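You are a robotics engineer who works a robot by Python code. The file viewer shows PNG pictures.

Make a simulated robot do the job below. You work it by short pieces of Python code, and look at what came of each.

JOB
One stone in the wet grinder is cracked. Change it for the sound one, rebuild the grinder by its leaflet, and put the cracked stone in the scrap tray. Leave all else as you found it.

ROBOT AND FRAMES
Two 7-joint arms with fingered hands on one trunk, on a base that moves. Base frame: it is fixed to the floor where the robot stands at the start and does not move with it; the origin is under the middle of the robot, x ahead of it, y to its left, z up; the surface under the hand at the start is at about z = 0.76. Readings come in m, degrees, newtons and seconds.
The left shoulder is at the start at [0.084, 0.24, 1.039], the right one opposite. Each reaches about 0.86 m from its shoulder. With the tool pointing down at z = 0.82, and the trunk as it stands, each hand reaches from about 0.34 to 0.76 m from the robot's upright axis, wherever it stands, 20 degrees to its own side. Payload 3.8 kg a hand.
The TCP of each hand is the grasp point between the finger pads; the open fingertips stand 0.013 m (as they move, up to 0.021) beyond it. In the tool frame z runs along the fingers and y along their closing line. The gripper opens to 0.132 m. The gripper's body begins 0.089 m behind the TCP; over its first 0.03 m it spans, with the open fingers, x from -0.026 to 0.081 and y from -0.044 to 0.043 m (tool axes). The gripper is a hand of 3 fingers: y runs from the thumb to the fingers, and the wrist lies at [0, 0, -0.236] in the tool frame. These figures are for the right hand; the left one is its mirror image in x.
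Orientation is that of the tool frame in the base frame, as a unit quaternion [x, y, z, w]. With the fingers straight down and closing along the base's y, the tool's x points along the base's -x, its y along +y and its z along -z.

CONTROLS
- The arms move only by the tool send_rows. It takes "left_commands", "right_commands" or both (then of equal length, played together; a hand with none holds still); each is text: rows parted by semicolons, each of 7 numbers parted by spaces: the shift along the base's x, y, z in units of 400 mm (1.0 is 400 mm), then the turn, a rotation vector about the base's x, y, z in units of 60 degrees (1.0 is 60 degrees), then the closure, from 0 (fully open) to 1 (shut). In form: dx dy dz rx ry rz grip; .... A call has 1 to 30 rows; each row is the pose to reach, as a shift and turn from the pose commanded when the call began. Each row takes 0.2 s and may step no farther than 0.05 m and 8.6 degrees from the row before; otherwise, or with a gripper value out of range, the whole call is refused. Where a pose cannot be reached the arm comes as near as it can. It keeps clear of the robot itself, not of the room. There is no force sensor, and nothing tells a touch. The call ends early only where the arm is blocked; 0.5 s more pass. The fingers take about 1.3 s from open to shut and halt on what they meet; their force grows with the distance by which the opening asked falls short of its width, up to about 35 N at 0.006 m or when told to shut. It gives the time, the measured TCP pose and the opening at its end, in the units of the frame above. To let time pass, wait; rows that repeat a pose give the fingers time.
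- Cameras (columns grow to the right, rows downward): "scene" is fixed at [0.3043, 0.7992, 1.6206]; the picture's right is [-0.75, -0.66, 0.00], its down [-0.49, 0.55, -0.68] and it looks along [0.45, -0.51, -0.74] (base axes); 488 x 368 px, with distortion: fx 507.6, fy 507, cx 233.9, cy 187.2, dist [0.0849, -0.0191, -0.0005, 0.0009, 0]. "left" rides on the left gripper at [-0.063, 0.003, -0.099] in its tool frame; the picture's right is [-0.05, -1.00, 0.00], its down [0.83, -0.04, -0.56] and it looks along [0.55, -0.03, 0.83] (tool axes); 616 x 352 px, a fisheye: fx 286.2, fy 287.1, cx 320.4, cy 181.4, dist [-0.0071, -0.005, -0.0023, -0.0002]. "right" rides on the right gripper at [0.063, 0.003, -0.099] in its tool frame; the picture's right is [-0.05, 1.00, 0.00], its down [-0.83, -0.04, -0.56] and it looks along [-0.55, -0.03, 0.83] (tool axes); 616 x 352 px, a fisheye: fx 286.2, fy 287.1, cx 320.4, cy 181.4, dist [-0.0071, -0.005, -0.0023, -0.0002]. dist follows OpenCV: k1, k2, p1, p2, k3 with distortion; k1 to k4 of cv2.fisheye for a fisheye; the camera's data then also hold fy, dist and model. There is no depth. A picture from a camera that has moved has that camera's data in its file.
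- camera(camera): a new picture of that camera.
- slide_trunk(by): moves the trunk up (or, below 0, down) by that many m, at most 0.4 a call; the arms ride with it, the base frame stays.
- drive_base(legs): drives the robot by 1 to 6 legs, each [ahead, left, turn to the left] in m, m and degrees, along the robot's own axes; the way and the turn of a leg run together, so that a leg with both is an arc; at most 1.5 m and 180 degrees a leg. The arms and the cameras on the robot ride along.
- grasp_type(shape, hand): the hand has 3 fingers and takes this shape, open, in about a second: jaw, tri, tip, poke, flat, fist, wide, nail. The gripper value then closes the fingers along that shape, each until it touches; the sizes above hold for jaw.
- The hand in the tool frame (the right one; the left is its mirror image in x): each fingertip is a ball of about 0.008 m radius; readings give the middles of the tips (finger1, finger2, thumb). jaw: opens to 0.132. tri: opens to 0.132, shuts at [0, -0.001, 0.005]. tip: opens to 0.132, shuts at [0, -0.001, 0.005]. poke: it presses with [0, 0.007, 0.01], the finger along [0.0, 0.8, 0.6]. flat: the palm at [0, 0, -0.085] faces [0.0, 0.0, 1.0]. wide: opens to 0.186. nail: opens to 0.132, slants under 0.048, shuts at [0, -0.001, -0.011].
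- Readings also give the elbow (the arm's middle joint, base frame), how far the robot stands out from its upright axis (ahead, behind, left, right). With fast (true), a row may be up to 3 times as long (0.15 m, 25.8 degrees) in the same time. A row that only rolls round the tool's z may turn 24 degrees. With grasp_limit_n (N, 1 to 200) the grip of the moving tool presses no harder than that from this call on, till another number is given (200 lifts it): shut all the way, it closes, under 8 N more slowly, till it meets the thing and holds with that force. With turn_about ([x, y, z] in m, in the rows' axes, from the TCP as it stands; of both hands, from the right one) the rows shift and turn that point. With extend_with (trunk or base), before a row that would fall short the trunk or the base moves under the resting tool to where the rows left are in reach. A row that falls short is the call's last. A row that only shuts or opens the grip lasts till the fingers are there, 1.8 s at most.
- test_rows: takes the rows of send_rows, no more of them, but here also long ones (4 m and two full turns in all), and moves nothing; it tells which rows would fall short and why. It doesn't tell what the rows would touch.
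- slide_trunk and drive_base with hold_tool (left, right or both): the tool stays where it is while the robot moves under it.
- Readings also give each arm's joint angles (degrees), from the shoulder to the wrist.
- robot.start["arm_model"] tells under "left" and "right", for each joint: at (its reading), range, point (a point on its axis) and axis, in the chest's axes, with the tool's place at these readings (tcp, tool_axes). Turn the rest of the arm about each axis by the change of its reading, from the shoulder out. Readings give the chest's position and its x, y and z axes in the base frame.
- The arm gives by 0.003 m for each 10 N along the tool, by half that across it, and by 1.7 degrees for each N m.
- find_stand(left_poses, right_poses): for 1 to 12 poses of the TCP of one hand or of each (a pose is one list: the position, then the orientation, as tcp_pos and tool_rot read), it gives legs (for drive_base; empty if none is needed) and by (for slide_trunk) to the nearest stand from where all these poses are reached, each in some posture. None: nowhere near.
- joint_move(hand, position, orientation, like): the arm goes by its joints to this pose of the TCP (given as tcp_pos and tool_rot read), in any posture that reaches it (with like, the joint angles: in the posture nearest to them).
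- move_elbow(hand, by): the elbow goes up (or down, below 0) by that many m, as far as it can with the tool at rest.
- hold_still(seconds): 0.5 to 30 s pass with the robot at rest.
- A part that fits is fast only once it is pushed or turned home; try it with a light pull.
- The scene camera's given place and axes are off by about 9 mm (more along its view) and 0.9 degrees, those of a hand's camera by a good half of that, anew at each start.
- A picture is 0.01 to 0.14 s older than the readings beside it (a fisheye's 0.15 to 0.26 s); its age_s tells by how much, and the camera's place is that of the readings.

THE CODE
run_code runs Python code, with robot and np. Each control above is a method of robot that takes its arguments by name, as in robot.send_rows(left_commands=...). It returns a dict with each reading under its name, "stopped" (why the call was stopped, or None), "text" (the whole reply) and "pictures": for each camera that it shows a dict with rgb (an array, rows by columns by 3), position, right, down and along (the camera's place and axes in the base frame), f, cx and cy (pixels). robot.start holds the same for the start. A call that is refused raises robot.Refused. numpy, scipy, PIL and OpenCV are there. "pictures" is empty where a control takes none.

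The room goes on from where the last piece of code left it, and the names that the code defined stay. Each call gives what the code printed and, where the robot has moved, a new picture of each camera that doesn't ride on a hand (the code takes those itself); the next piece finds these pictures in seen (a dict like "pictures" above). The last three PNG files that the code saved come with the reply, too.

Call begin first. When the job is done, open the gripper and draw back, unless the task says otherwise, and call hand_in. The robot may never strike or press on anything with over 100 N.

Request:
begin()

```text
The code runs in /workdir/runs/start0.
time: 0.0
left_tcp_pos: [0.3442, 0.5086, 1.047]
left_tool_rot: [-0.001, 1.0, 0.001, 0.002]
left_gripper_width: 0.1317
left_shape: jaw
left_fingertips: [[-0.012, 0.0745, 0.0047], [0.0116, 0.074, 0.0055], [-0.0009, -0.0756, 0.0038]]
left_joint angles: [59.5, 144.4, -35.8, 99.3, -44.0, 88.0, -95.1]
left_elbow: [0.048, 0.4636, 1.2707]
right_tcp_pos: [0.3716, 0.0146, 1.1133]
right_tool_rot: [0.001, 1.0, -0.001, -0.001]
right_gripper_width: 0.1317
right_shape: jaw
right_fingertips: [[0.0121, 0.0739, 0.0058], [-0.0116, 0.0743, 0.0056], [0.0005, -0.0749, 0.0039]]
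right_joint angles: [141.1, 38.6, -53.3, 92.8, 118.8, -115.2, 7.5]
right_elbow: [0.3803, -0.2475, 1.2094]
trunk travel left (down, up): [-0.35, 0.132]
robot x, y, heading: [-0.002, 0.0007, -0.3]
stands out: [0.453, 0.28, 0.593, 0.315]
chest position: [0.0478, 0.0009, 1.0478]
chest axes: [[0.874, 0.0, -0.4859], [0.0, 1.0, 0.0], [0.4859, 0.0, 0.874]]
at 0 s; pictures: scene
```

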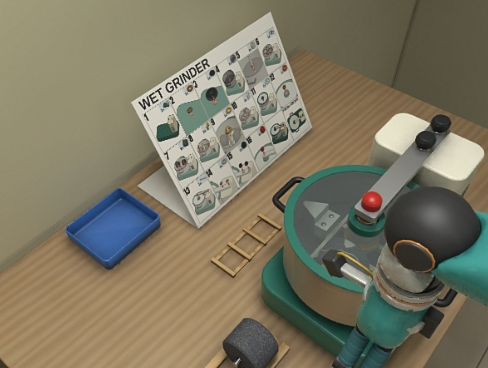

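```python
from PIL import Image
import cv2, json
def save(p,name,scale=2):
    im=Image.fromarray(np.asarray(p['rgb'] if isinstance(p,dict) else p).astype(np.uint8))
    im=im.resize((int(im.width*scale),int(im.height*scale)),Image.LANCZOS)
    im.save(name)
print(robot.start.keys())
print(robot.start['arm_model'])
r=robot.camera(camera='left'); print(r['text']); L=r['pictures']['left']; save(L,'l.png')
print({k:v for k,v in L.items() if k!='rgb'})
r=robot.camera(camera='right'); R_=r['pictures']['right']; save(R_,'r.png')
print({k:v for k,v in R_.items() if k!='rgb'})
r=robot.camera(camera='scene'); S=r['pictures']['scene']; save(S,'s.png',3)
print({k:v for k,v in S.items() if k!='rgb'})
```

```text
dict_keys(['stopped', 'text', 'time', 'left_tcp_pos', 'left_tool_rot', 'left_gripper_width', 'left_shape', 'left_fingertips', 'left_joint angles', 'left_elbow', 'right_tcp_pos', 'right_tool_rot', 'right_gripper_width', 'right_shape', 'right_fingertips', 'right_joint angles', 'right_elbow', 'trunk travel left (down, up)', 'robot x, y, heading', 'stands out', 'chest position', 'chest axes', 'pictures', 'arm_model'])
{'left': {'at': [59.49, 144.44, -35.78, 99.3, -44.0, 87.98, -95.12], 'range': [[-66.0, 170.0], [-23.0, 147.0], [-147.0, 147.0], [2.0, 144.0], [-164.0, 164.0], [-115.0, 115.0], [-172.0, 172.0]], 'point': [[0.02, 0.1739, 0.0], [0.0376, 0.2399, 0.0096], [-0.0129, 0.3047, 0.0607], [-0.1065, 0.4618, 0.1963], [-0.0335, 0.4909, 0.2575], [0.1459, 0.5092, 0.3494], [0.1727, 0.5093, 0.3014]], 'axis': [[0.0, -0.9553, -0.2955], [0.5077, -0.2546, 0.8231], [0.5216, -0.6696, -0.5288], [0.2595, 0.7149, -0.6493], [-0.8864, -0.0905, -0.4539], [-0.0796, 0.9959, -0.0432], [-0.487, -0.0011, 0.8734]], 'slides': [False, False, False, False, False, False, False], 'tcp': [0.261, 0.5095, 0.143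], 'tool_axes': [[-0.8734, -0.0014, -0.487], [-0.0017, 1.0, 0.0002], [0.487, 0.0011, -0.8734]]}, 'right': {'at': [141.12, 38.56, -53.35, 92.77, 118.84, -115.17, 7.51], 'range': [[-66.0, 170.0], [-23.0, 147.0], [-147.0, 147.0], [2.0, 144.0], [-164.0, 164.0], [-115.0, 115.0], [-172.0, 172.0]], 'point': [[0.02, -0.1739, 0.0], [0.0328, -0.2322, 0.0347], [0.0893, -0.2451, 0.1121], [0.2129, -0.249, 0.3032], [0.2003, -0.1662, 0.3574], [0.1378, 0.0153, 0.4212], [0.1645, 0.0154, 0.3731]], 'axis': [[0.0, -0.9553, 0.2955], [0.7785, -0.1855, -0.5996], [0.5845, -0.134, 0.8003], [-0.7611, -0.4324, 0.4835], [-0.3092, 0.8971, 0.3155], [0.8666, 0.1292, 0.482], [0.486, 0.0008, -0.874]], 'slides': [False, False, False, False, False, False, False], 'tcp': [0.2526, 0.0155, 0.2146], 'tool_axes': [[-0.874, 0.0016, -0.486], [0.001, 1.0, 0.0015], [0.486, 0.0008, -0.874]]}}
taken
{'position': array([0.4055, 0.5127, 1.1462]), 'right': array([ 0.0542, -0.9985, -0.0019]), 'down': array([-0.8312, -0.0463,  0.554 ]), 'along': array([-0.5532, -0.0285, -0.8325]), 'f': 286.2, 'cx': 320.4, 'cy': 181.4, 'fy': 287.1, 'dist': array([-0.0071, -0.005 , -0.0023, -0.0002]), 'model': 'fisheye', 'age_s': 0.201}
{'position': array([0.3079, 0.0201, 1.2124]), 'right': array([0.0526, 0.9987, 0.0011]), 'down': array([ 0.8303, -0.0444,  0.5556]), 'along': array([ 0.5549, -0.0283, -0.8315]), 'f': 286.2, 'cx': 320.4, 'cy': 181.4, 'fy': 287.1, 'dist': array([-0.0071, -0.005 , -0.0023, -0.0002]), 'model': 'fisheye', 'age_s': 0.21}
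{'position': array([0.3043, 0.7992, 1.6206]), 'right': array([-0.7504, -0.661 ,  0.    ]), 'down': array([-0.4859,  0.5516, -0.678 ]), 'along': array([ 0.4482, -0.5087, -0.7351]), 'f': 507.6, 'cx': 233.9, 'cy': 187.2, 'fy': 507.0, 'dist': array([ 0.0849, -0.0191, -0.0005,  0.0009,  0.    ]), 'model': 'radial', 'age_s': 0.11}
at 0 s; pictures: l.png, r.png, s.png
```

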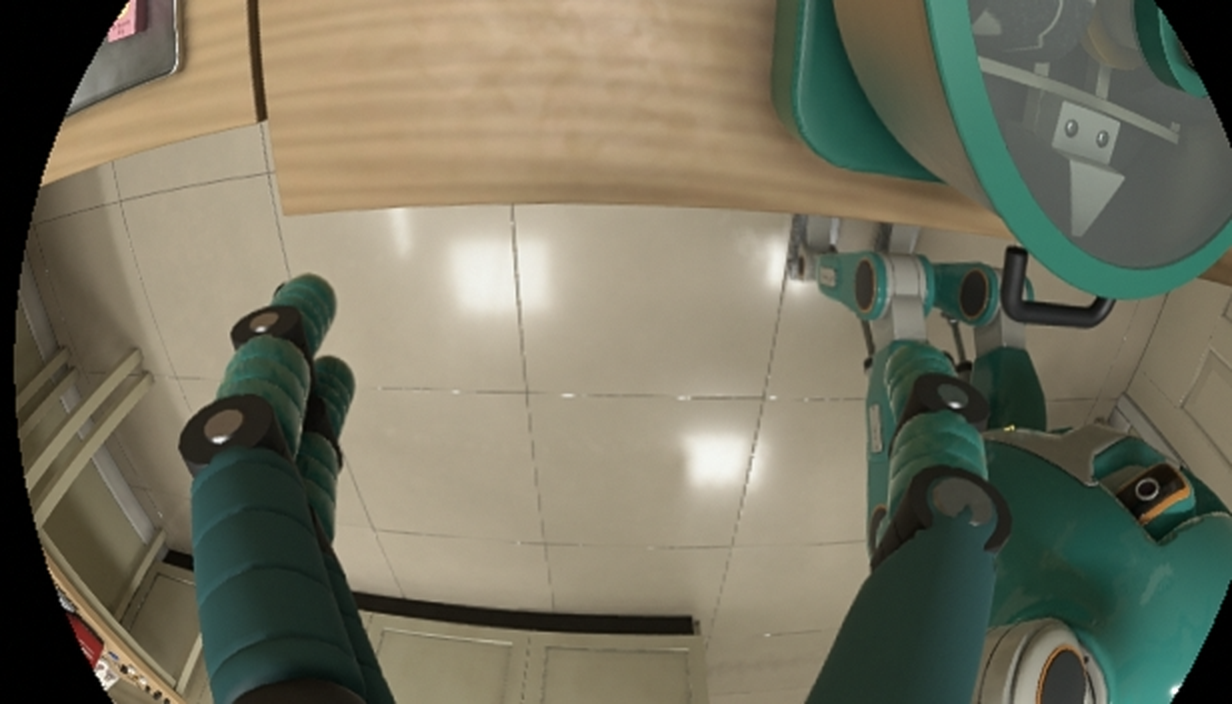

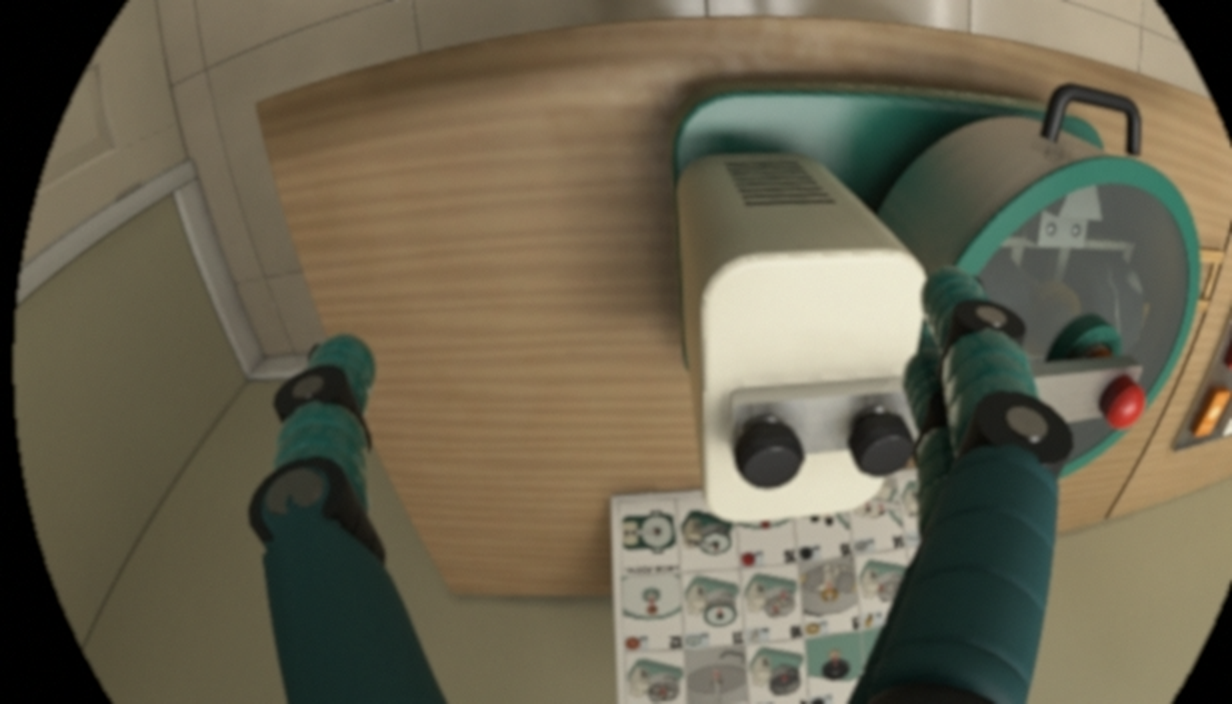

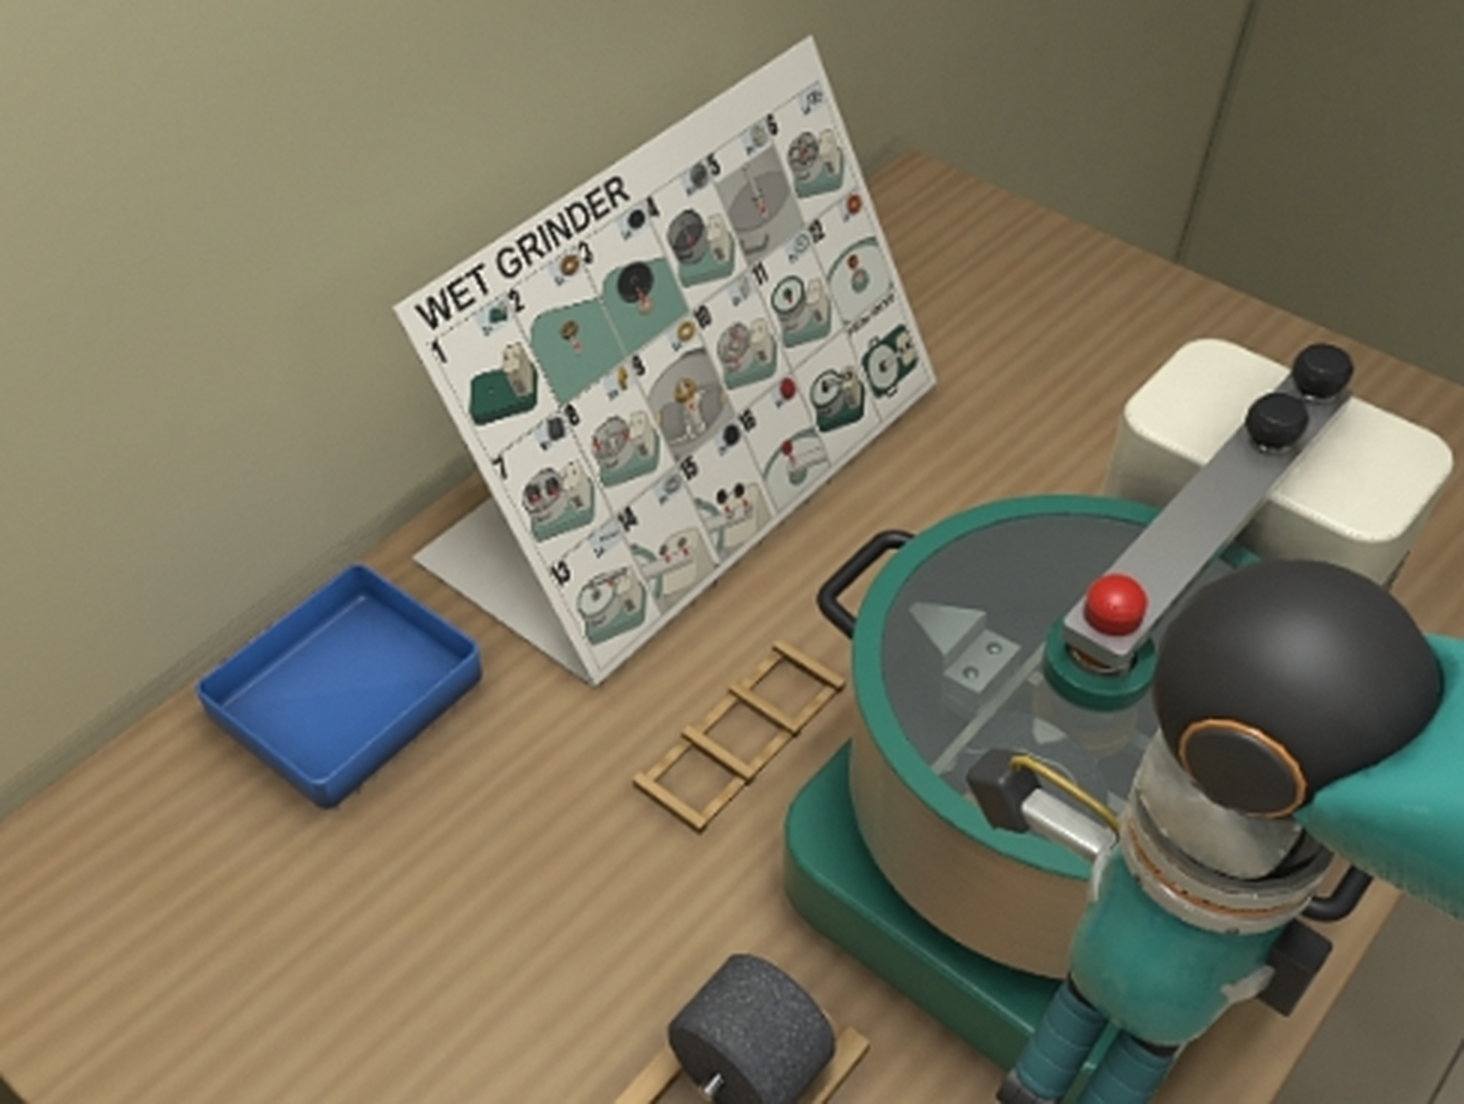

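```python
from scipy.spatial.transform import Rotation as Rot
np.set_printoptions(precision=4,suppress=True,linewidth=150)
def ray(p,u,v):
    K=np.array([[p['f'],0,p['cx']],[0,p.get('fy',p['f']),p['cy']],[0,0,1.]])
    pt=np.array([[[u,v]]],float)
    if p['model']=='fisheye':
        x=(u-p['cx'])/p['f']; y=(v-p['cy'])/p['fy']; td=np.hypot(x,y); k=p['dist']; th=td
        for _ in range(30):
            th=td/(1+k[0]*th**2+k[1]*th**4+k[2]*th**6+k[3]*th**8)
        s=np.sin(th)/max(td,1e-9); c=np.array([x*s,y*s,np.cos(th)])
    else:
        n=cv2.undistortPoints(pt,K,np.array(p['dist']))[0,0]; c=np.array([n[0],n[1],1.])
    d=c[0]*np.array(p['right'])+c[1]*np.array(p['down'])+c[2]*np.array(p['along'])
    return np.array(p['position']),d/np.linalg.norm(d)
def onz(p,u,v,z):
    o,d=ray(p,u,v); return o+d*(z-o[2])/d[2]
def proj(p,X):
    X=np.atleast_2d(X)-np.array(p['position'])
    c=np.stack([X@np.array(p['right']),X@np.array(p['down']),X@np.array(p['along'])],-1)
    k=p['dist']
    if p['model']=='fisheye':
        r=np.hypot(c[:,0],c[:,1]); th=np.arctan2(r,c[:,2]); td=th*(1+k[0]*th**2+k[1]*th**4+k[2]*th**6+k[3]*th**8)
        s=td/np.maximum(r,1e-9); x=c[:,0]*s; y=c[:,1]*s
    else:
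        x=c[:,0]/c[:,2]; y=c[:,1]/c[:,2]; r2=x*x+y*y; f=1+k[0]*r2+k[1]*r2**2+k[4]*r2**3
        x,y=x*f+2*k[2]*x*y+k[3]*(r2+2*x*x), y*f+k[2]*(r2+2*y*y)+2*k[3]*x*y
    return np.stack([p['cx']+p['f']*x,p['cy']+p['fy']*y],-1)
def tri(obs):
    A=np.zeros((3,3));b=np.zeros(3);rs=[]
    for p,u,v in obs:
        o,d=ray(p,u,v); M=np.eye(3)-np.outer(d,d); A+=M;b+=M@o; rs.append((o,M))
    X=np.linalg.solve(A,b); return X,np.array([np.linalg.norm(M@(X-o)) for o,M in rs])
for n,(u,v) in dict(leafBL=(595,685),leafBR=(937,383),leafback=(415,557),tray1=(325,808),tray2=(480,680),rack1=(702,828),rack2=(635,780),rack3=(778,645),rack4=(843,683),cradle=(868,1045),tabcorner=(915,152),basecorner=(785,890)).items():
    print(n,onz(S,u/3,v/3,0.76))
print('red',tri([(S,1116/3,604/3),(R_,1123/2,402/2)]))
print('k1',tri([(S,1277/3,415/3),(R_,882/2,445/2)]))
print('k2',tri([(S,1323/3,367/3),(R_,769/2,455/2)]))
print('stone',onz(S,750/3,1030/3,0.80))
```

```text
leafBL [0.8068 0.3442 0.76  ]
leafBR [ 0.8155 -0.0866  0.76  ]
leafback [0.9976 0.3458 0.76  ]
tray1 [0.8695 0.5368 0.76  ]
tray2 [0.8718 0.3952 0.76  ]
rack1 [0.6705 0.3834 0.76  ]
rack2 [0.7297 0.3849 0.76  ]
rack3 [0.7322 0.2291 0.76  ]
rack4 [0.675  0.2256 0.76  ]
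cradle [0.4984 0.4305 0.76  ]
tabcorner [ 1.0403 -0.3625  0.76  ]
basecorner [0.6002 0.383  0.76  ]
red (array([0.4777, 0.2795, 1.0322]), array([0.0077, 0.0077]))
k1 (array([0.4796, 0.1145, 1.0444]), array([0.0095, 0.0095]))
k2 (array([0.4795, 0.0627, 1.0453]), array([0.0096, 0.0096]))
stone [0.5447 0.485  0.8   ]
at 0 s; pictures: none, as the robot has not moved
```

```python
ST=dict(robot.start)
G={'left':0.0,'right':0.0}
def upd(r):
    for k,v in r.items():
        if k not in('pictures','text'): ST[k]=v
    return r
def P(h): return np.array(ST[h+'_tcp_pos'],float)
def Q(h): return Rot.from_quat(ST[h+'_tool_rot'])
def W(h): return ST[h+'_gripper_width']
def show(h):
    M=Q(h).as_matrix()
    print(f"{h} t={ST['time']} p={P(h)} x={M[:,0].round(3)} y={M[:,1].round(3)} z={M[:,2].round(3)} w={W(h)} J={ST[h+'_joint angles']} elb={ST[h+'_elbow']} stop={ST['stopped']}")
def fmt(rows):
    return '; '.join(' '.join(f'{x:.5f}' for x in list(np.array(d)/0.4)+list(np.degrees(rv)/60)+[g]) for d,rv,g in rows)
def mkrows(dp,drot,g0,g1,step=0.03,astep=7.0,n=None):
    rv=drot.as_rotvec()
    if n is None: n=int(max(1,np.ceil(np.linalg.norm(dp)/step),np.ceil(np.degrees(np.linalg.norm(rv))/astep)))
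    return [(np.array(dp)*i/n,rv*i/n,g0+(g1-g0)*i/n) for i in range(1,n+1)]
def send(h,rows,**kw):
    r=upd(robot.send_rows(**{h+'_commands':fmt(rows)},**kw)); G[h]=rows[-1][2]
    if r['stopped']: print('STOPPED',r['stopped'])
    return r
def rel(h,dp=(0,0,0),drot=None,g=None,step=0.03,astep=7.0,n=None,**kw):
    if drot is None: drot=Rot.identity()
    if g is None: g=G[h]
    dp=np.array(dp,float)
    rows=mkrows(dp,drot,G[h],g,step,astep,n)
    if len(rows)>30:
        k=int(np.ceil(len(rows)/30)); g0=G[h]
        for i in range(k):
            r=rel(h,dp/k,Rot.from_rotvec(drot.as_rotvec()/k),g0+(g-g0)*(i+1)/k,step,astep,**kw)
            if r['stopped']: return r
        return r
    return send(h,rows,**kw)
def go(h,p=None,q=None,g=None,**kw):
    dp=np.zeros(3) if p is None else np.array(p,float)-P(h)
    dr=None if q is None else q*Q(h).inv()
    return rel(h,dp,dr,g,**kw)
def test(h,p=None,q=None):
    dp=np.zeros(3) if p is None else np.array(p,float)-P(h)
    dr=Rot.identity() if q is None else q*Q(h).inv()
    r=robot.test_rows(**{h+'_commands':fmt(mkrows(dp,dr,G[h],G[h],n=10))}); print(r['text']); return r
DOWN=Rot.from_quat([0,1,0,0])
def ori(yaw=0,pitch=0,roll=0):
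    # pitch>0: fingers tilt toward +x (before yaw); roll about the tool z first
    return Rot.from_euler('z',yaw,degrees=True)*Rot.from_euler('y',-pitch,degrees=True)*DOWN*Rot.from_euler('z',roll,degrees=True)
PIC={}
def cam(h,name=None,scale=2):
    p=robot.camera(camera=h)['pictures'][h]
    if name: PIC[name]=p; save(p,name+'.png',scale)
    return p
o,d=ray(S,395/3,307/3); print('leaf TL',o+d*(0.344-o[1])/d[1])
o,d=ray(S,812/3,37/3); print('leaf TR',o+d*(-0.0866-o[1])/d[1])
test('left',[0.40,0.50,1.18],ori(0,60))
```

```text
leaf TL [0.9651 0.344  1.0155]
leaf TR [ 0.9712 -0.0866  1.0211]
every row is in reach
left fingertips at the last pose, as now bent (base frame): [[0.41, 0.575, 1.188], [0.398, 0.575, 1.167], [0.403, 0.426, 1.178]]
at 0 s; pictures: scene
```

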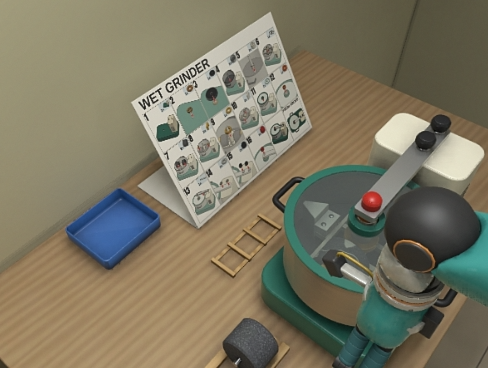

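```python
r=go('left',[0.40,0.51,1.13]); show('left')
for s in (1,-1):
    rows=[(np.zeros(3),np.array([0,0,np.radians(s*18*i)]),0) for i in range(1,11)]
    print(s,robot.test_rows(left_commands=fmt(rows))['text'])
```

```text
left t=1.3 p=[0.401  0.5109 1.1308] x=[-1.    -0.002 -0.002] y=[-0.002  1.    -0.   ] z=[ 0.002  0.    -1.   ] w=0.1317 J=[36.6, 137.1, -3.1, 72.8, -47.5, 105.9, -94.5] elb=[0.1207, 0.468, 1.2671] stop=None
1 every row is in reach
left fingertips at the last pose, as now bent (base frame): [[0.388, 0.437, 1.125], [0.412, 0.437, 1.125], [0.4, 0.586, 1.126]]
-1 left hand would fall short: row 5, 6, 7, 8, 9, 10 (row 5: joint 6, 7 at its end (1 is at the shoulder); short by 0.001 m and 5.0 degrees; another posture of the arm reaches the last pose; with extend_with the robot looks for a place from which the rows are in reach)
left fingertips at the last pose, as now bent (base frame): [[0.388, 0.437, 1.125], [0.412, 0.437, 1.125], [0.4, 0.586, 1.126]]
at 1 s; pictures: scene
```

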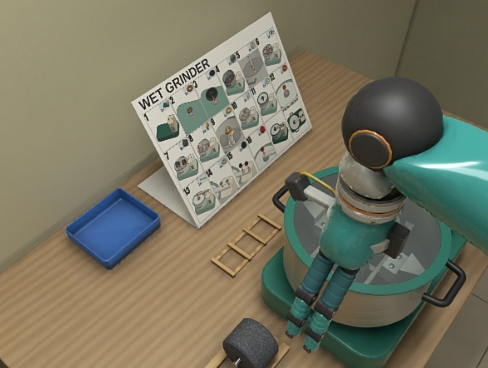

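```python
r=upd(robot.slide_trunk(by=0.10)); print(r['text'])
rel('left',drot=Rot.from_euler('z',90,degrees=True),astep=15)
rel('left',drot=Rot.from_euler('z',90,degrees=True),astep=15); show('left')
cam('left','a1')
test('left',[0.6,0.40,1.2],ori(0,20,180))
```

```text
time: 3.1
left_tcp_pos: [0.401, 0.5112, 1.228]
left_tool_rot: [0.0, 1.0, -0.001, -0.004]
left_gripper_width: 0.1317
left_shape: jaw
left_fingertips: [[-0.012, 0.0745, 0.0047], [0.0116, 0.074, 0.0055], [-0.0009, -0.0756, 0.0038]]
left_joint angles: [-0.3, 138.1, 14.6, 63.9, -45.2, 103.5, -97.4]
left_elbow: [0.1237, 0.455, 1.3758]
right_tcp_pos: [0.3732, 0.0158, 1.2112]
right_tool_rot: [0.002, 1.0, -0.001, -0.001]
right_gripper_width: 0.1317
right_shape: jaw
right_fingertips: [[0.0121, 0.0739, 0.0058], [-0.0116, 0.0743, 0.0056], [0.0005, -0.0749, 0.0039]]
right_joint angles: [125.3, 35.2, -52.9, 87.5, 114.1, -115.1, 0.2]
right_elbow: [0.3444, -0.2542, 1.3137]
trunk travel left (down, up): [-0.45, 0.032]
robot x, y, heading: [-0.0019, 0.0007, -0.3]
stands out: [0.489, 0.28, 0.594, 0.317]
chest position: [0.0098, 0.0002, 1.1543]
chest axes: [[0.9642, -0.0001, -0.2653], [0.0, 1.0, -0.0002], [0.2653, 0.0001, 0.9642]]
left t=6.5 p=[0.4003 0.5108 1.2297] x=[1. 0. 0.] y=[ 0. -1.  0.] z=[ 0.  0. -1.] w=0.1317 J=[-0.2, 140.6, 10.0, 63.6, -41.4, 101.5, 80.5] elb=[0.1238, 0.442, 1.3856] stop=None
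left hand would fall short: row 10 (row 10: joint 2 at its end (1 is at the shoulder); short by 0.006 m and 0.0 degrees; another posture of the arm reaches the last pose; with extend_with the robot looks for a place from which the rows are in reach)
left fingertips at the last pose, as now bent (base frame): [[0.59, 0.326, 1.192], [0.613, 0.326, 1.2], [0.601, 0.475, 1.197]]
at 6 s; pictures: scene, a1.png
```

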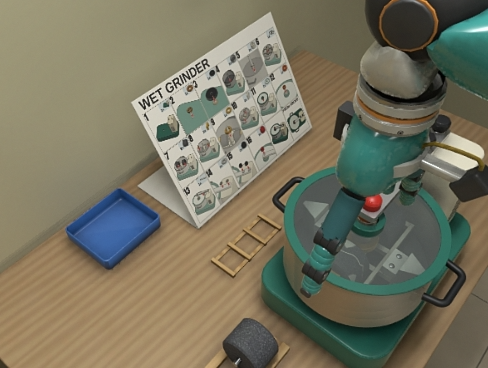

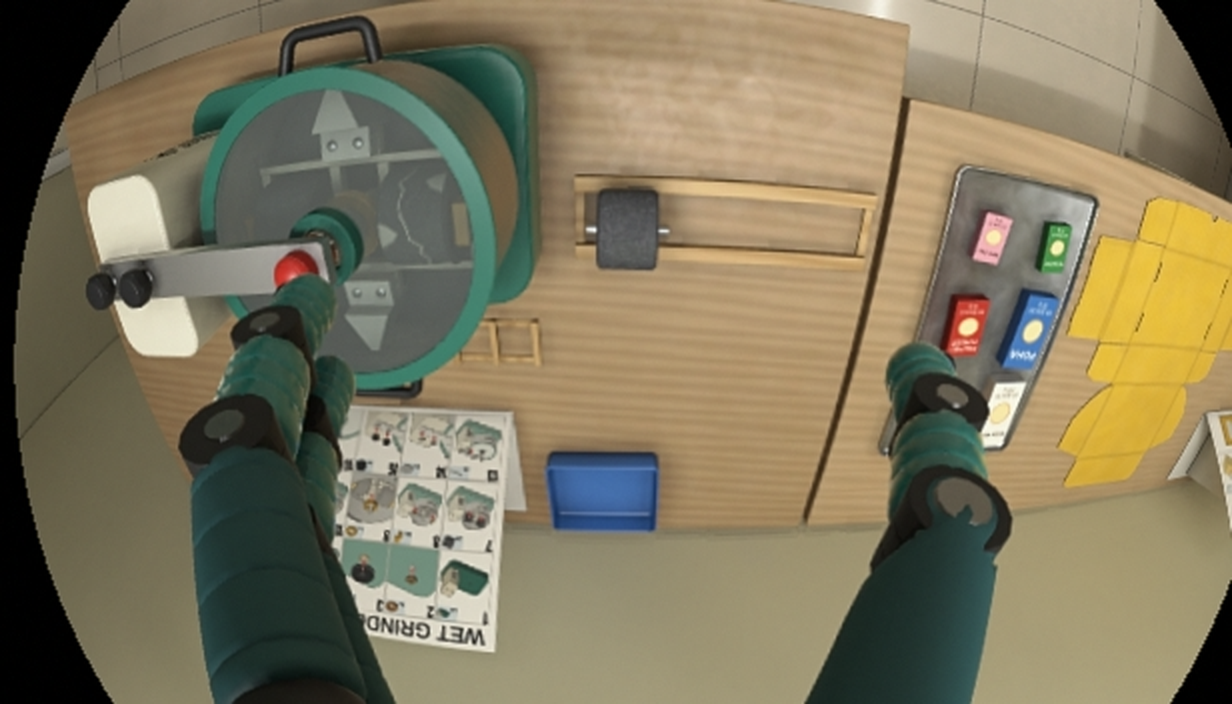

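```python
A=PIC['a1']
for n,(u,v) in dict(edgeL=(908,25),edge2=(420,3),edgeR=(68,108),backL=(803,525),rackA=(575,175),rackB=(877,195),rackC=(866,268),rackD=(575,255),trayA=(548,452),trayB=(658,453),leafBL=(513,412)).items():
    print(n,onz(A,u/2,v/2,0.76))
go('right',[0.36,-0.28,1.18]); show('right')
test('left',[0.68,0.28,1.15],ori(0,25,180))
print(robot.find_stand(left_poses=[[0.83,y,0.95]+list(ori(0,25,180).as_quat()) for y in (0.0,0.13,0.27)])['text'])
```

```text
edgeL [0.2963 0.7762 0.76  ]
edge2 [0.3073 0.2918 0.76  ]
edgeR [ 0.3194 -0.3198  0.76  ]
backL [1.0096 0.8012 0.76  ]
rackA [0.4918 0.4505 0.76  ]
rackB [0.4862 0.7728 0.76  ]
rackC [0.5737 0.7792 0.76  ]
rackD [0.5812 0.4511 0.76  ]
trayA [0.8679 0.4109 0.76  ]
trayB [0.8606 0.56   0.76  ]
leafBL [0.8012 0.3681 0.76  ]
right t=9.0 p=[ 0.3602 -0.2776  1.1806] x=[-1.     0.002  0.004] y=[0.002 1.    0.002] z=[-0.004  0.002 -1.   ] w=0.1317 J=[118.6, 88.7, -64.8, 112.4, 122.9, -109.7, -32.1] elb=[0.1935, -0.4967, 1.3022] stop=None
left hand would fall short: row 7, 8, 9, 10 (row 7: joint 2 at its end (1 is at the shoulder); short by 0.011 m and 1.0 degrees; another posture of the arm reaches the last pose; with extend_with the robot looks for a place from which the rows are in reach)
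left fingertips at the last pose, as now bent (base frame): [[0.67, 0.206, 1.14], [0.692, 0.206, 1.15], [0.68, 0.355, 1.146]]
legs: [[0.15, 0.0, 0.0], [0.0, 0.0, -30.0]]
by: 0.0
at 9 s; pictures: scene
```

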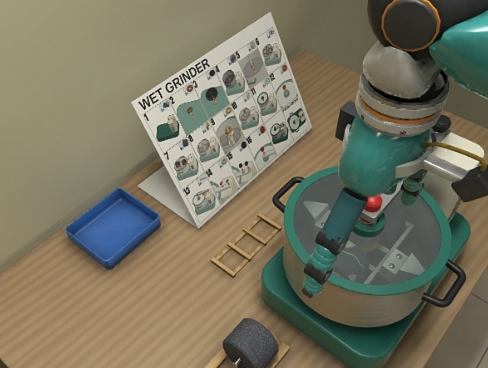

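```python
AM=robot.start['arm_model']
def fk_chest(h,J):
    m=AM[h]; R=np.eye(3); t=np.zeros(3); pts=[]
    for i in range(7):
        a=np.array(m['axis'][i]); a/=np.linalg.norm(a); p=np.array(m['point'][i])
        pts.append(R@p+t)
        Ri=Rot.from_rotvec(a*np.radians(J[i]-m['at'][i])).as_matrix()
        t=R@(p-Ri@p)+t; R=R@Ri
    return R@np.array(m['tcp'])+t, R@np.array(m['tool_axes']).T, np.array(pts)
def chest(): return np.array(ST['chest position']),np.array(ST['chest axes']).T
def fk(h,J,ch=None):
    c,C=ch or chest(); p,R,pts=fk_chest(h,J); return c+C@p,C@R,c+pts@C.T
for h in('left','right'):
    p,R,pts=fk(h,ST[h+'_joint angles']); print(p,P(h)); print(pts)
from scipy.optimize import least_squares
def ik(h,p,q,J0=None,ch=None,n=12,w=0.0):
    rg=np.array(AM[h]['range']); out=[]; rng=np.random.default_rng(0); Rq=q.as_matrix()
    mid=rg.mean(1); half=(rg[:,1]-rg[:,0])/2
    def f(J):
        pp,R,_=fk(h,J,ch)
        return np.r_[(pp-p)*1000,np.degrees(Rot.from_matrix(R@Rq.T).as_rotvec())*3,((J-mid)/half)**3*0.5]
    for k in range(n):
        s=np.clip(J0,rg[:,0]+.1,rg[:,1]-.1) if (k==0 and J0 is not None) else mid+half*rng.uniform(-.8,.8,7)
        r=least_squares(f,s,bounds=(rg[:,0],rg[:,1]),max_nfev=80)
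        e=np.linalg.norm(r.fun[:6]); 
        if not any(np.abs(r.x-o[1]).max()<8 for o in out): out.append((e,r.x,fk(h,r.x,ch)[2][3]))
    out.sort(key=lambda o:(round(o[0]),np.abs((o[1]-mid)/half).max()))
    return out
for e,J,el in ik('left',np.array([0.6,0.35,1.2]),ori(0,25,180))[:6]: print(round(e,1),J.round(0),el)
for e,J,el in ik('left',np.array([0.48,0.28,1.04]),ori(0,0,0))[:6]: print(round(e,1),J.round(0),el)
```

```text
[0.4003 0.5096 1.2299] [0.4014 0.5107 1.2304]
[[0.0258 0.1735 1.1528]
 [0.0254 0.2425 1.1529]
 [0.0451 0.3041 1.2248]
 [0.1203 0.4439 1.388 ]
 [0.2051 0.4776 1.4278]
 [0.4013 0.5096 1.4662]
 [0.4011 0.5096 1.4113]]
[ 0.3595 -0.2776  1.18  ] [ 0.3602 -0.2776  1.1806]
[[ 0.0258 -0.1743  1.1527]
 [ 0.0504 -0.2344  1.1761]
 [ 0.0868 -0.3177  1.2092]
 [ 0.1924 -0.4971  1.3011]
 [ 0.2585 -0.4391  1.3482]
 [ 0.3603 -0.2781  1.4163]
 [ 0.3601 -0.2779  1.3613]]
0.0 [128.  78. -90.  77. -78.  83. 116.] [0.2359 0.4555 1.3221]
0.0 [111.  76. -63.  77. -89.  93. 117.] [0.2565 0.4605 1.2805]
0.0 [ 142.    7.  112.   77.  -99.  -85. -143.] [0.3063 0.1319 1.3493]
0.0 [ 135.    5.  102.   77.  -91.  -92. -143.] [0.3224 0.1292 1.3192]
0.0 [102.  72. -47.  77. -97. 101. 117.] [0.2725 0.4568 1.2523]
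0.0 [ 102.   72.  -47.   77.   82. -101.  -63.] [0.2731 0.4565 1.2514]
0.0 [115.  79. -89. 100. -71.  87. -46.] [0.2477 0.4681 1.2807]
0.0 [ 140.   -9.  125.  100.   70.   84. -146.] [0.2895 0.0505 1.2978]
0.0 [ 136.  -12.  119.  100. -107.  -89.   33.] [0.2952 0.045  1.275 ]
0.0 [ 133.  -13.  114.  100.   76.   92. -148.] [0.2991 0.0426 1.2585]
0.0 [-44. 145.  61.  90. 123. -78. 124.] [0.2235 0.4257 1.3246]
0.0 [-43. 145.  59.  90. -56.  77. -56.] [0.2227 0.4232 1.3284]
at 9 s; pictures: none, as the robot has not moved
```

```python
r=upd(robot.joint_move(hand='left',position=[0.56,0.42,1.22],orientation=list(ori(0,25,180).as_quat()),like=[111,76,-63,77,-89,93,117])); show('left')
cam('left','a2')
test('left',[0.76,0.25,1.10],ori(0,35,180))
print(ST['stands out'],ST['chest position'])
```

```text
left t=13.4 p=[0.5598 0.4194 1.2203] x=[ 0.907 -0.002  0.422] y=[-0.002 -1.     0.002] z=[ 0.422 -0.002 -0.907] w=0.1317 J=[107.8, 84.8, -56.9, 77.9, -87.7, 97.6, 109.9] elb=[0.2182, 0.4967, 1.2771] stop=None
every row is in reach
left fingertips at the last pose, as now bent (base frame): [[0.753, 0.177, 1.089], [0.773, 0.177, 1.102], [0.762, 0.326, 1.097]]
[0.584, 0.28, 0.556, 0.565] [0.0065, -0.0002, 1.1578]
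at 13 s; pictures: scene, a2.png
```

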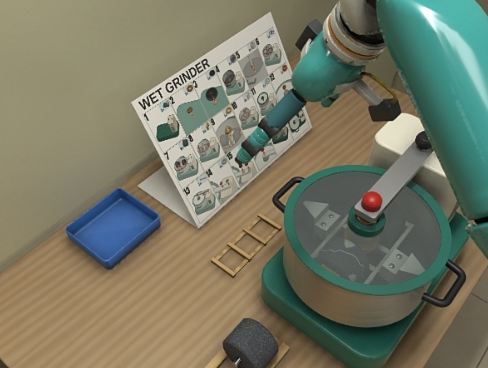

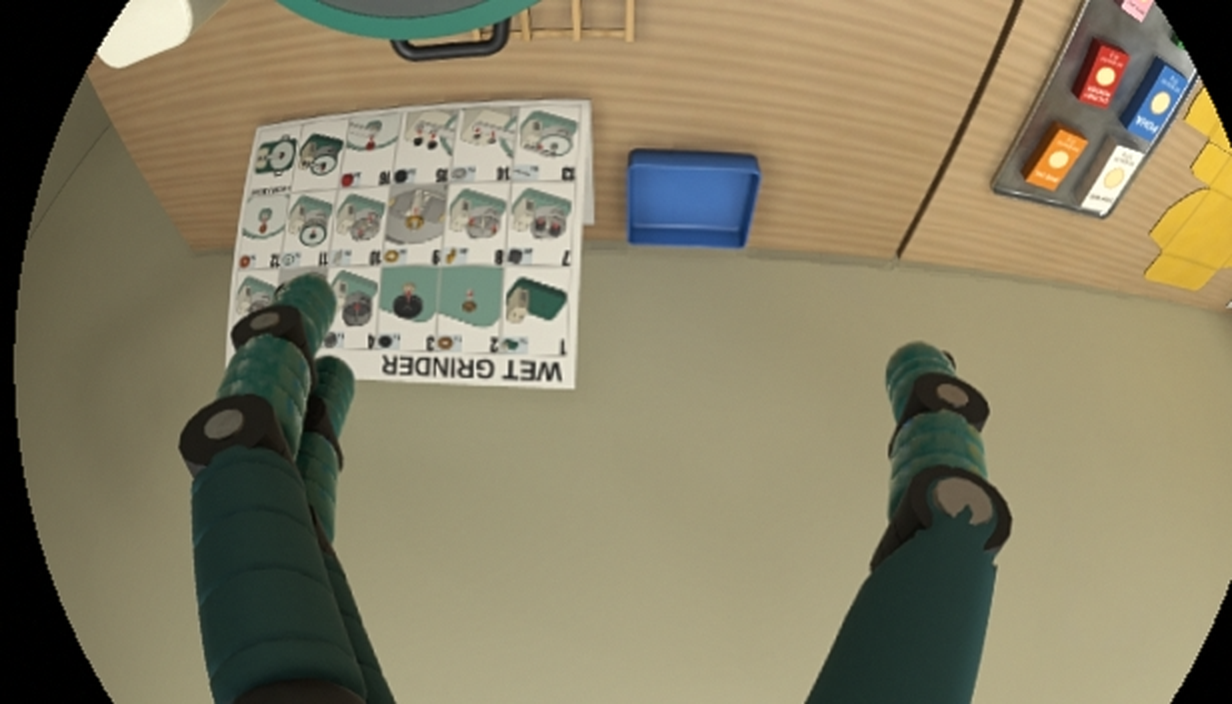

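```python
go('left',[0.70,0.27,1.14],ori(0,28,180)); show('left')
test('left',[0.82,0.25,1.0],ori(0,28,180))
test('left',[0.80,0.25,1.03],ori(0,28,180))
cam('left','a3')
```

```text
left t=15.4 p=[0.7003 0.27   1.1376] x=[0.883 0.007 0.47 ] y=[ 0.009 -1.    -0.002] z=[ 0.47   0.006 -0.883] w=0.1317 J=[107.4, 56.1, -62.7, 60.1, -100.5, 84.8, 118.0] elb=[0.3307, 0.3833, 1.2461] stop=None
left hand would fall short: row 7, 8, 9, 10 (row 7: the arm is stretched; short by 0.004 m and 0.0 degrees; no clear posture reaches the last pose from here; it does with the base 0.1 m ahead and 0.0 to the left; it does with the tool turned by [0.0, -30.0, 0.0] degrees about the base axes; with extend_with the robot looks for a place from which the rows are in reach)
left fingertips at the last pose, as now bent (base frame): [[0.811, 0.177, 0.992], [0.832, 0.177, 1.003], [0.822, 0.326, 0.999]]
left hand would fall short: row 9, 10 (row 9: the arm is stretched; short by 0.013 m and 0.0 degrees; the last pose is in reach with the trunk moved by -0.05 m; with extend_with the robot looks for a place from which the rows are in reach)
left fingertips at the last pose, as now bent (base frame): [[0.791, 0.177, 1.022], [0.812, 0.177, 1.033], [0.802, 0.326, 1.029]]
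at 15 s; pictures: scene, a3.png
```

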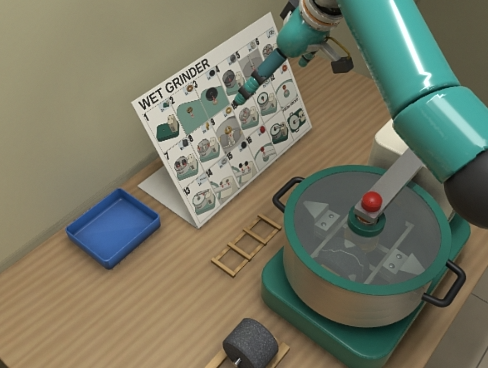

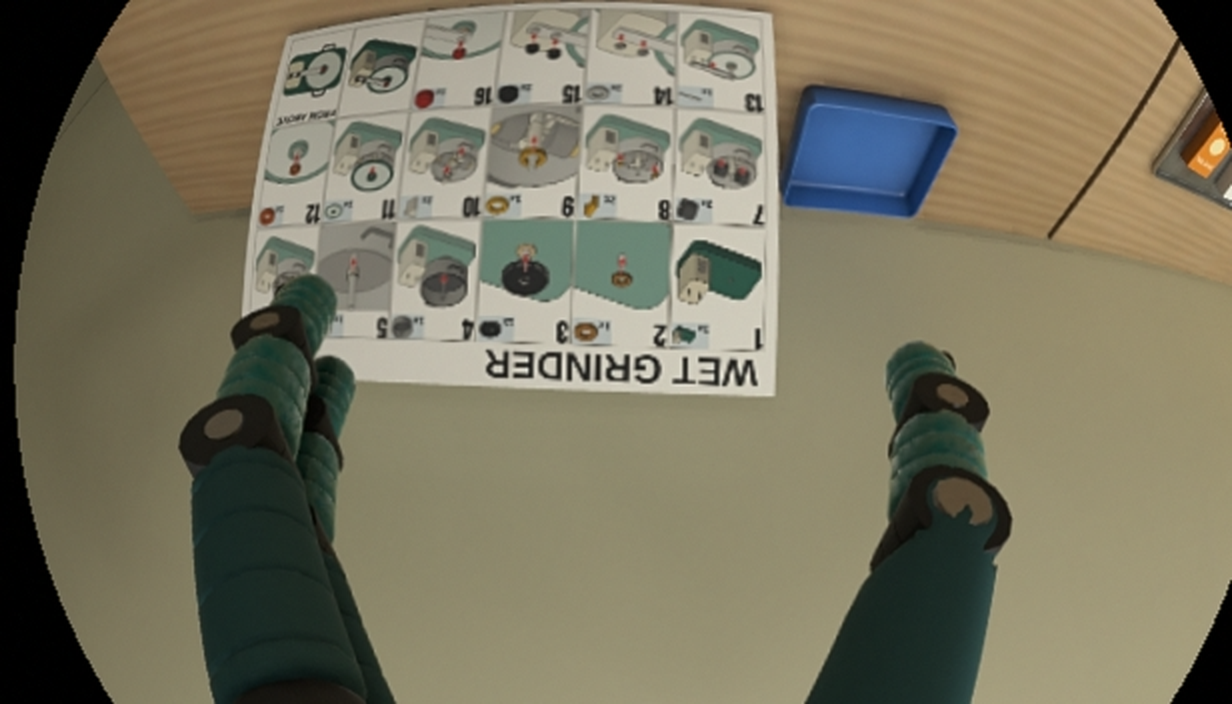

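```python
A1,A2,A3=PIC['a1'],PIC['a2'],PIC['a3']
TL,e=tri([(A1,495/2,652/2),(A2,575/2,388/2),(A3,775/2,396/2)]);print(TL,e)
BL,e=tri([(A1,513/2,412/2),(A2,591/2,100/2),(A3,772/2,13/2)]);print(BL,e)
BR,e=tri([(A2,257/2,127/2),(A3,288/2,36/2)]);print(BR,e)
r=upd(robot.slide_trunk(by=-0.10,hold_tool='both')); show('left'); show('right'); print(ST['chest position'],ST['stands out'])
test('left',[0.83,0.25,0.99],ori(0,28,180))
```

```text
[0.9368 0.3728 1.0297] [0.0025 0.0056 0.0041]
[0.7966 0.3699 0.7658] [0.0004 0.0042 0.0045]
[ 0.8365 -0.0947  0.7097] [0.005 0.005]
left t=17.9 p=[0.7001 0.2715 1.1386] x=[0.883 0.007 0.47 ] y=[ 0.008 -1.    -0.   ] z=[ 0.47   0.004 -0.883] w=0.1317 J=[126.4, 61.3, -61.8, 61.2, -99.2, 94.1, 118.0] elb=[0.3512, 0.3837, 1.2062] stop=None
right t=17.9 p=[ 0.3604 -0.2769  1.1791] x=[-1.     0.    -0.002] y=[-0.     1.     0.002] z=[ 0.002  0.002 -1.   ] w=0.1317 J=[164.3, 90.3, -92.3, 105.9, 131.5, -115.0, -33.6] elb=[0.196, -0.4854, 1.2702] stop=None
[0.0382, -0.0001, 1.0837] [0.723, 0.28, 0.453, 0.554]
left hand would fall short: row 9, 10 (row 9: the arm is stretched; short by 0.017 m and 0.0 degrees; no clear posture reaches the last pose from here; it does with the base 0.1 m ahead and 0.0 to the left; it does with the tool turned by [19.0, -21.0, 10.0] degrees about the base axes; with extend_with the robot looks for a place from which the rows are in reach)
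left fingertips at the last pose, as now bent (base frame): [[0.821, 0.175, 0.98], [0.842, 0.175, 0.991], [0.832, 0.324, 0.986]]
at 18 s; pictures: scene
```

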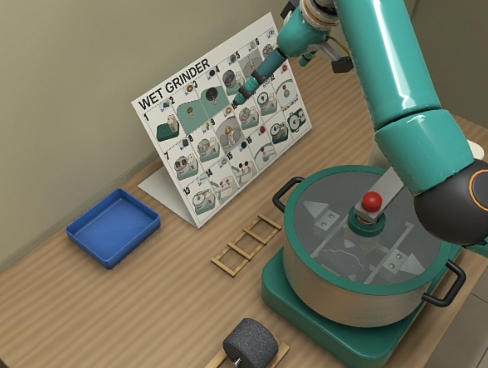

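```python
go('right',[0.25,-0.42,1.05]); show('right')
test('right',[0.22,-0.45,1.0],ori(90,0,0))
```

```text
right t=19.1 p=[ 0.3219 -0.3284  1.1291] x=[-1.     0.    -0.002] y=[-0.     1.     0.002] z=[ 0.002  0.002 -1.   ] w=0.1317 J=[161.9, 105.0, -91.3, 118.5, 129.2, -115.6, -36.0] elb=[0.1478, -0.5242, 1.2205] stop=None
right hand would fall short: row 1, 2, 3 (row 1: joint 1, 6 at its end (1 is at the shoulder); short by 0.006 m and 2.0 degrees; another posture of the arm reaches the last pose; with extend_with the robot looks for a place from which the rows are in reach)
right fingertips at the last pose, as now bent (base frame): [[0.146, -0.462, 0.996], [0.146, -0.438, 0.996], [0.295, -0.45, 0.997]]
at 19 s; pictures: scene
```

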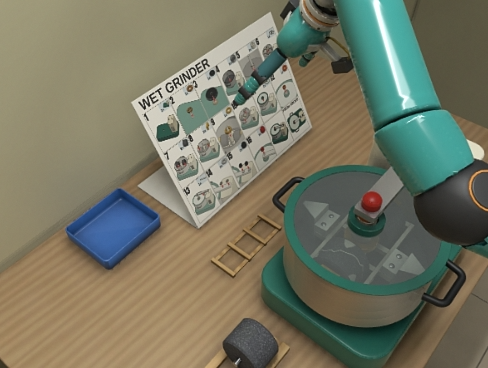

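```python
def send(h,rows,**kw):
    p0=P(h)
    r=upd(robot.send_rows(**{h+'_commands':fmt(rows)},**kw)); G[h]=rows[-1][2]
    head=r['text'].split('time:')[0].strip()
    if head: print('MSG',head[:400])
    if r['stopped']: print('STOPPED',r['stopped'])
    if 'turn_about' not in kw:
        e=P(h)-p0-rows[-1][0]
        if np.linalg.norm(e)>0.004: print('short by',e)
    global LAST; LAST=r
    return r
sol=ik('right',np.array([0.24,-0.47,1.0]),ori(90,0,0))
for e,J,el in sol[:6]: print(round(e,1),J.round(0),el)
```

```text
0.0 [ 142.   20.   89.  130.   61.   86. -121.] [ 0.3714 -0.2016  1.2447]
0.0 [-44.  80.  94. 126. -68. 109.  23.] [-0.0263 -0.5538  1.1292]
0.0 [ -40.   80.   92.  126.  111. -111. -156.] [-0.0222 -0.5557  1.1207]
0.0 [107. 146. -70. 130. -62.  94.  12.] [-0.0547 -0.5051  1.2003]
240.7 [   7.  147.  -43.   83. -164.  -97. -172.] [ 0.1709 -0.4349  1.3093]
at 19 s; pictures: none, as the robot has not moved
```

```python
rel('right',drot=Rot.from_euler('z',90,degrees=True),astep=15); show('right')
cam('right','b1')
```

```text
right t=20.9 p=[ 0.3214 -0.3287  1.1293] x=[-0.    -1.    -0.003] y=[-1.    -0.     0.003] z=[-0.003  0.003 -1.   ] w=0.1317 J=[168.4, 104.8, -98.5, 118.2, 129.2, -115.3, -126.5] elb=[0.1483, -0.5231, 1.222] stop=None
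at 21 s; pictures: scene, b1.png
```

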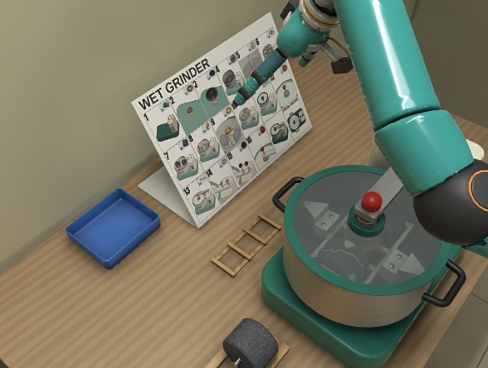

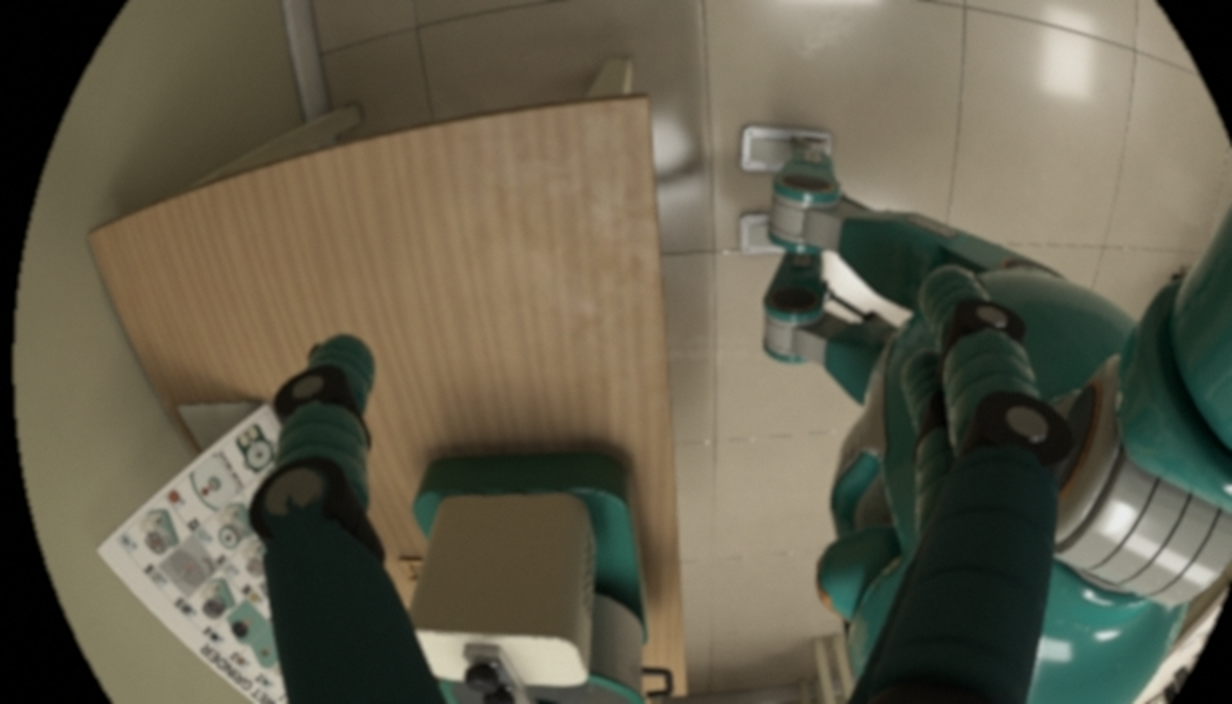

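```python
rel('right',drot=Rot.from_euler('z',-90,degrees=True),astep=15)
r=upd(robot.drive_base(legs=[[0.07,0,0]])); print(r['stopped'],ST['robot x, y, heading'],ST['chest position']); show('left')
go('left',[0.83,0.27,1.0],ori(0,25,180)); show('left')
cam('left','a4')
```

```text
None [0.0699, 0.0023, -0.0] [0.1074, 0.0001, 1.0829]
left t=23.9 p=[0.7689 0.27   1.1373] x=[0.884 0.004 0.468] y=[ 0.004 -1.     0.001] z=[ 0.468  0.001 -0.884] w=0.1317 J=[126.5, 61.3, -61.8, 61.2, -99.2, 94.1, 118.0] elb=[0.4198, 0.3821, 1.2026] stop=None
left t=25.5 p=[0.8311 0.2706 0.9994] x=[0.904 0.004 0.427] y=[ 0.004 -1.     0.001] z=[ 0.427  0.001 -0.904] w=0.1317 J=[115.5, 52.7, -64.2, 48.9, -101.9, 80.9, 112.2] elb=[0.4516, 0.3556, 1.1416] stop=None
at 25 s; pictures: scene, a4.png
```

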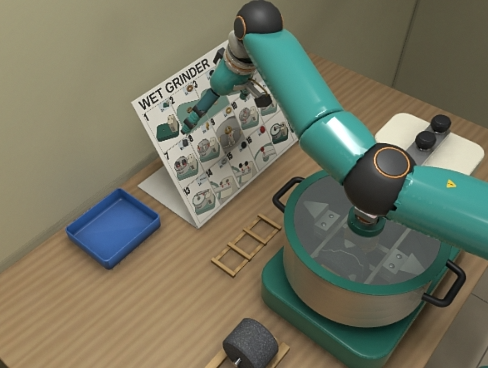

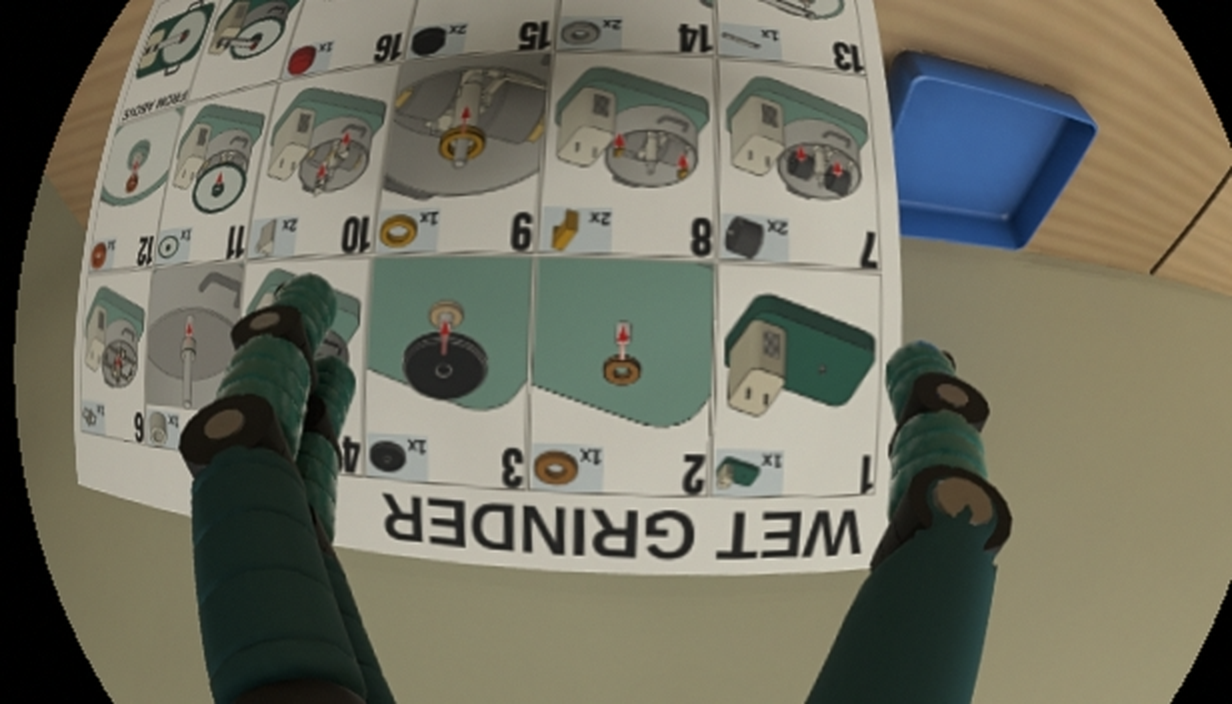

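```python
r=upd(robot.move_elbow(hand='left',by=0.05)); show('left')
def rectify(p,O,ex,ey,w,h,res):
    us,vs=np.meshgrid(np.arange(int(w/res))*res,np.arange(int(h/res))*res)
    X=O+us[...,None]*ex+vs[...,None]*ey
    uv=proj(p,X.reshape(-1,3)).reshape(us.shape+(2,)).astype(np.float32)
    return cv2.remap(np.asarray(p['rgb']),uv[...,0],uv[...,1],cv2.INTER_CUBIC)
LEX=np.array([0,-1.,0]); LEY=(BL-TL); LEY[1]=0; LEY/=np.linalg.norm(LEY)
def leaf(p,name,u0=0,u1=0.44,v0=0.03,v1=0.31,res=0.0003):
    im=rectify(p,TL+LEX*u0+LEY*v0,LEX,LEY,u1-u0,v1-v0,res); Image.fromarray(im).save(name)
go('left',[0.80,0.27,0.97],ori(0,15,180)); show('left')
p=cam('left'); PIC['a5']=p; leaf(p,'lf1.png',0,0.26,0.03,0.31,0.00022)
```

```text
left t=26.9 p=[0.8313 0.2703 0.9999] x=[ 0.905 -0.002  0.425] y=[-0.002 -1.     0.002] z=[ 0.425 -0.002 -0.905] w=0.1317 J=[128.3, 54.2, -97.8, 48.4, -76.2, 68.7, 111.2] elb=[0.4443, 0.3452, 1.19] stop=None
left t=27.8 p=[0.7995 0.2702 0.9703] x=[0.967 0.004 0.256] y=[ 0.004 -1.    -0.001] z=[ 0.256  0.002 -0.967] w=0.1317 J=[126.7, 52.5, -97.8, 46.1, -72.7, 77.2, 109.7] elb=[0.4469, 0.3403, 1.182] stop=None
at 28 s; pictures: scene, lf1.png
```

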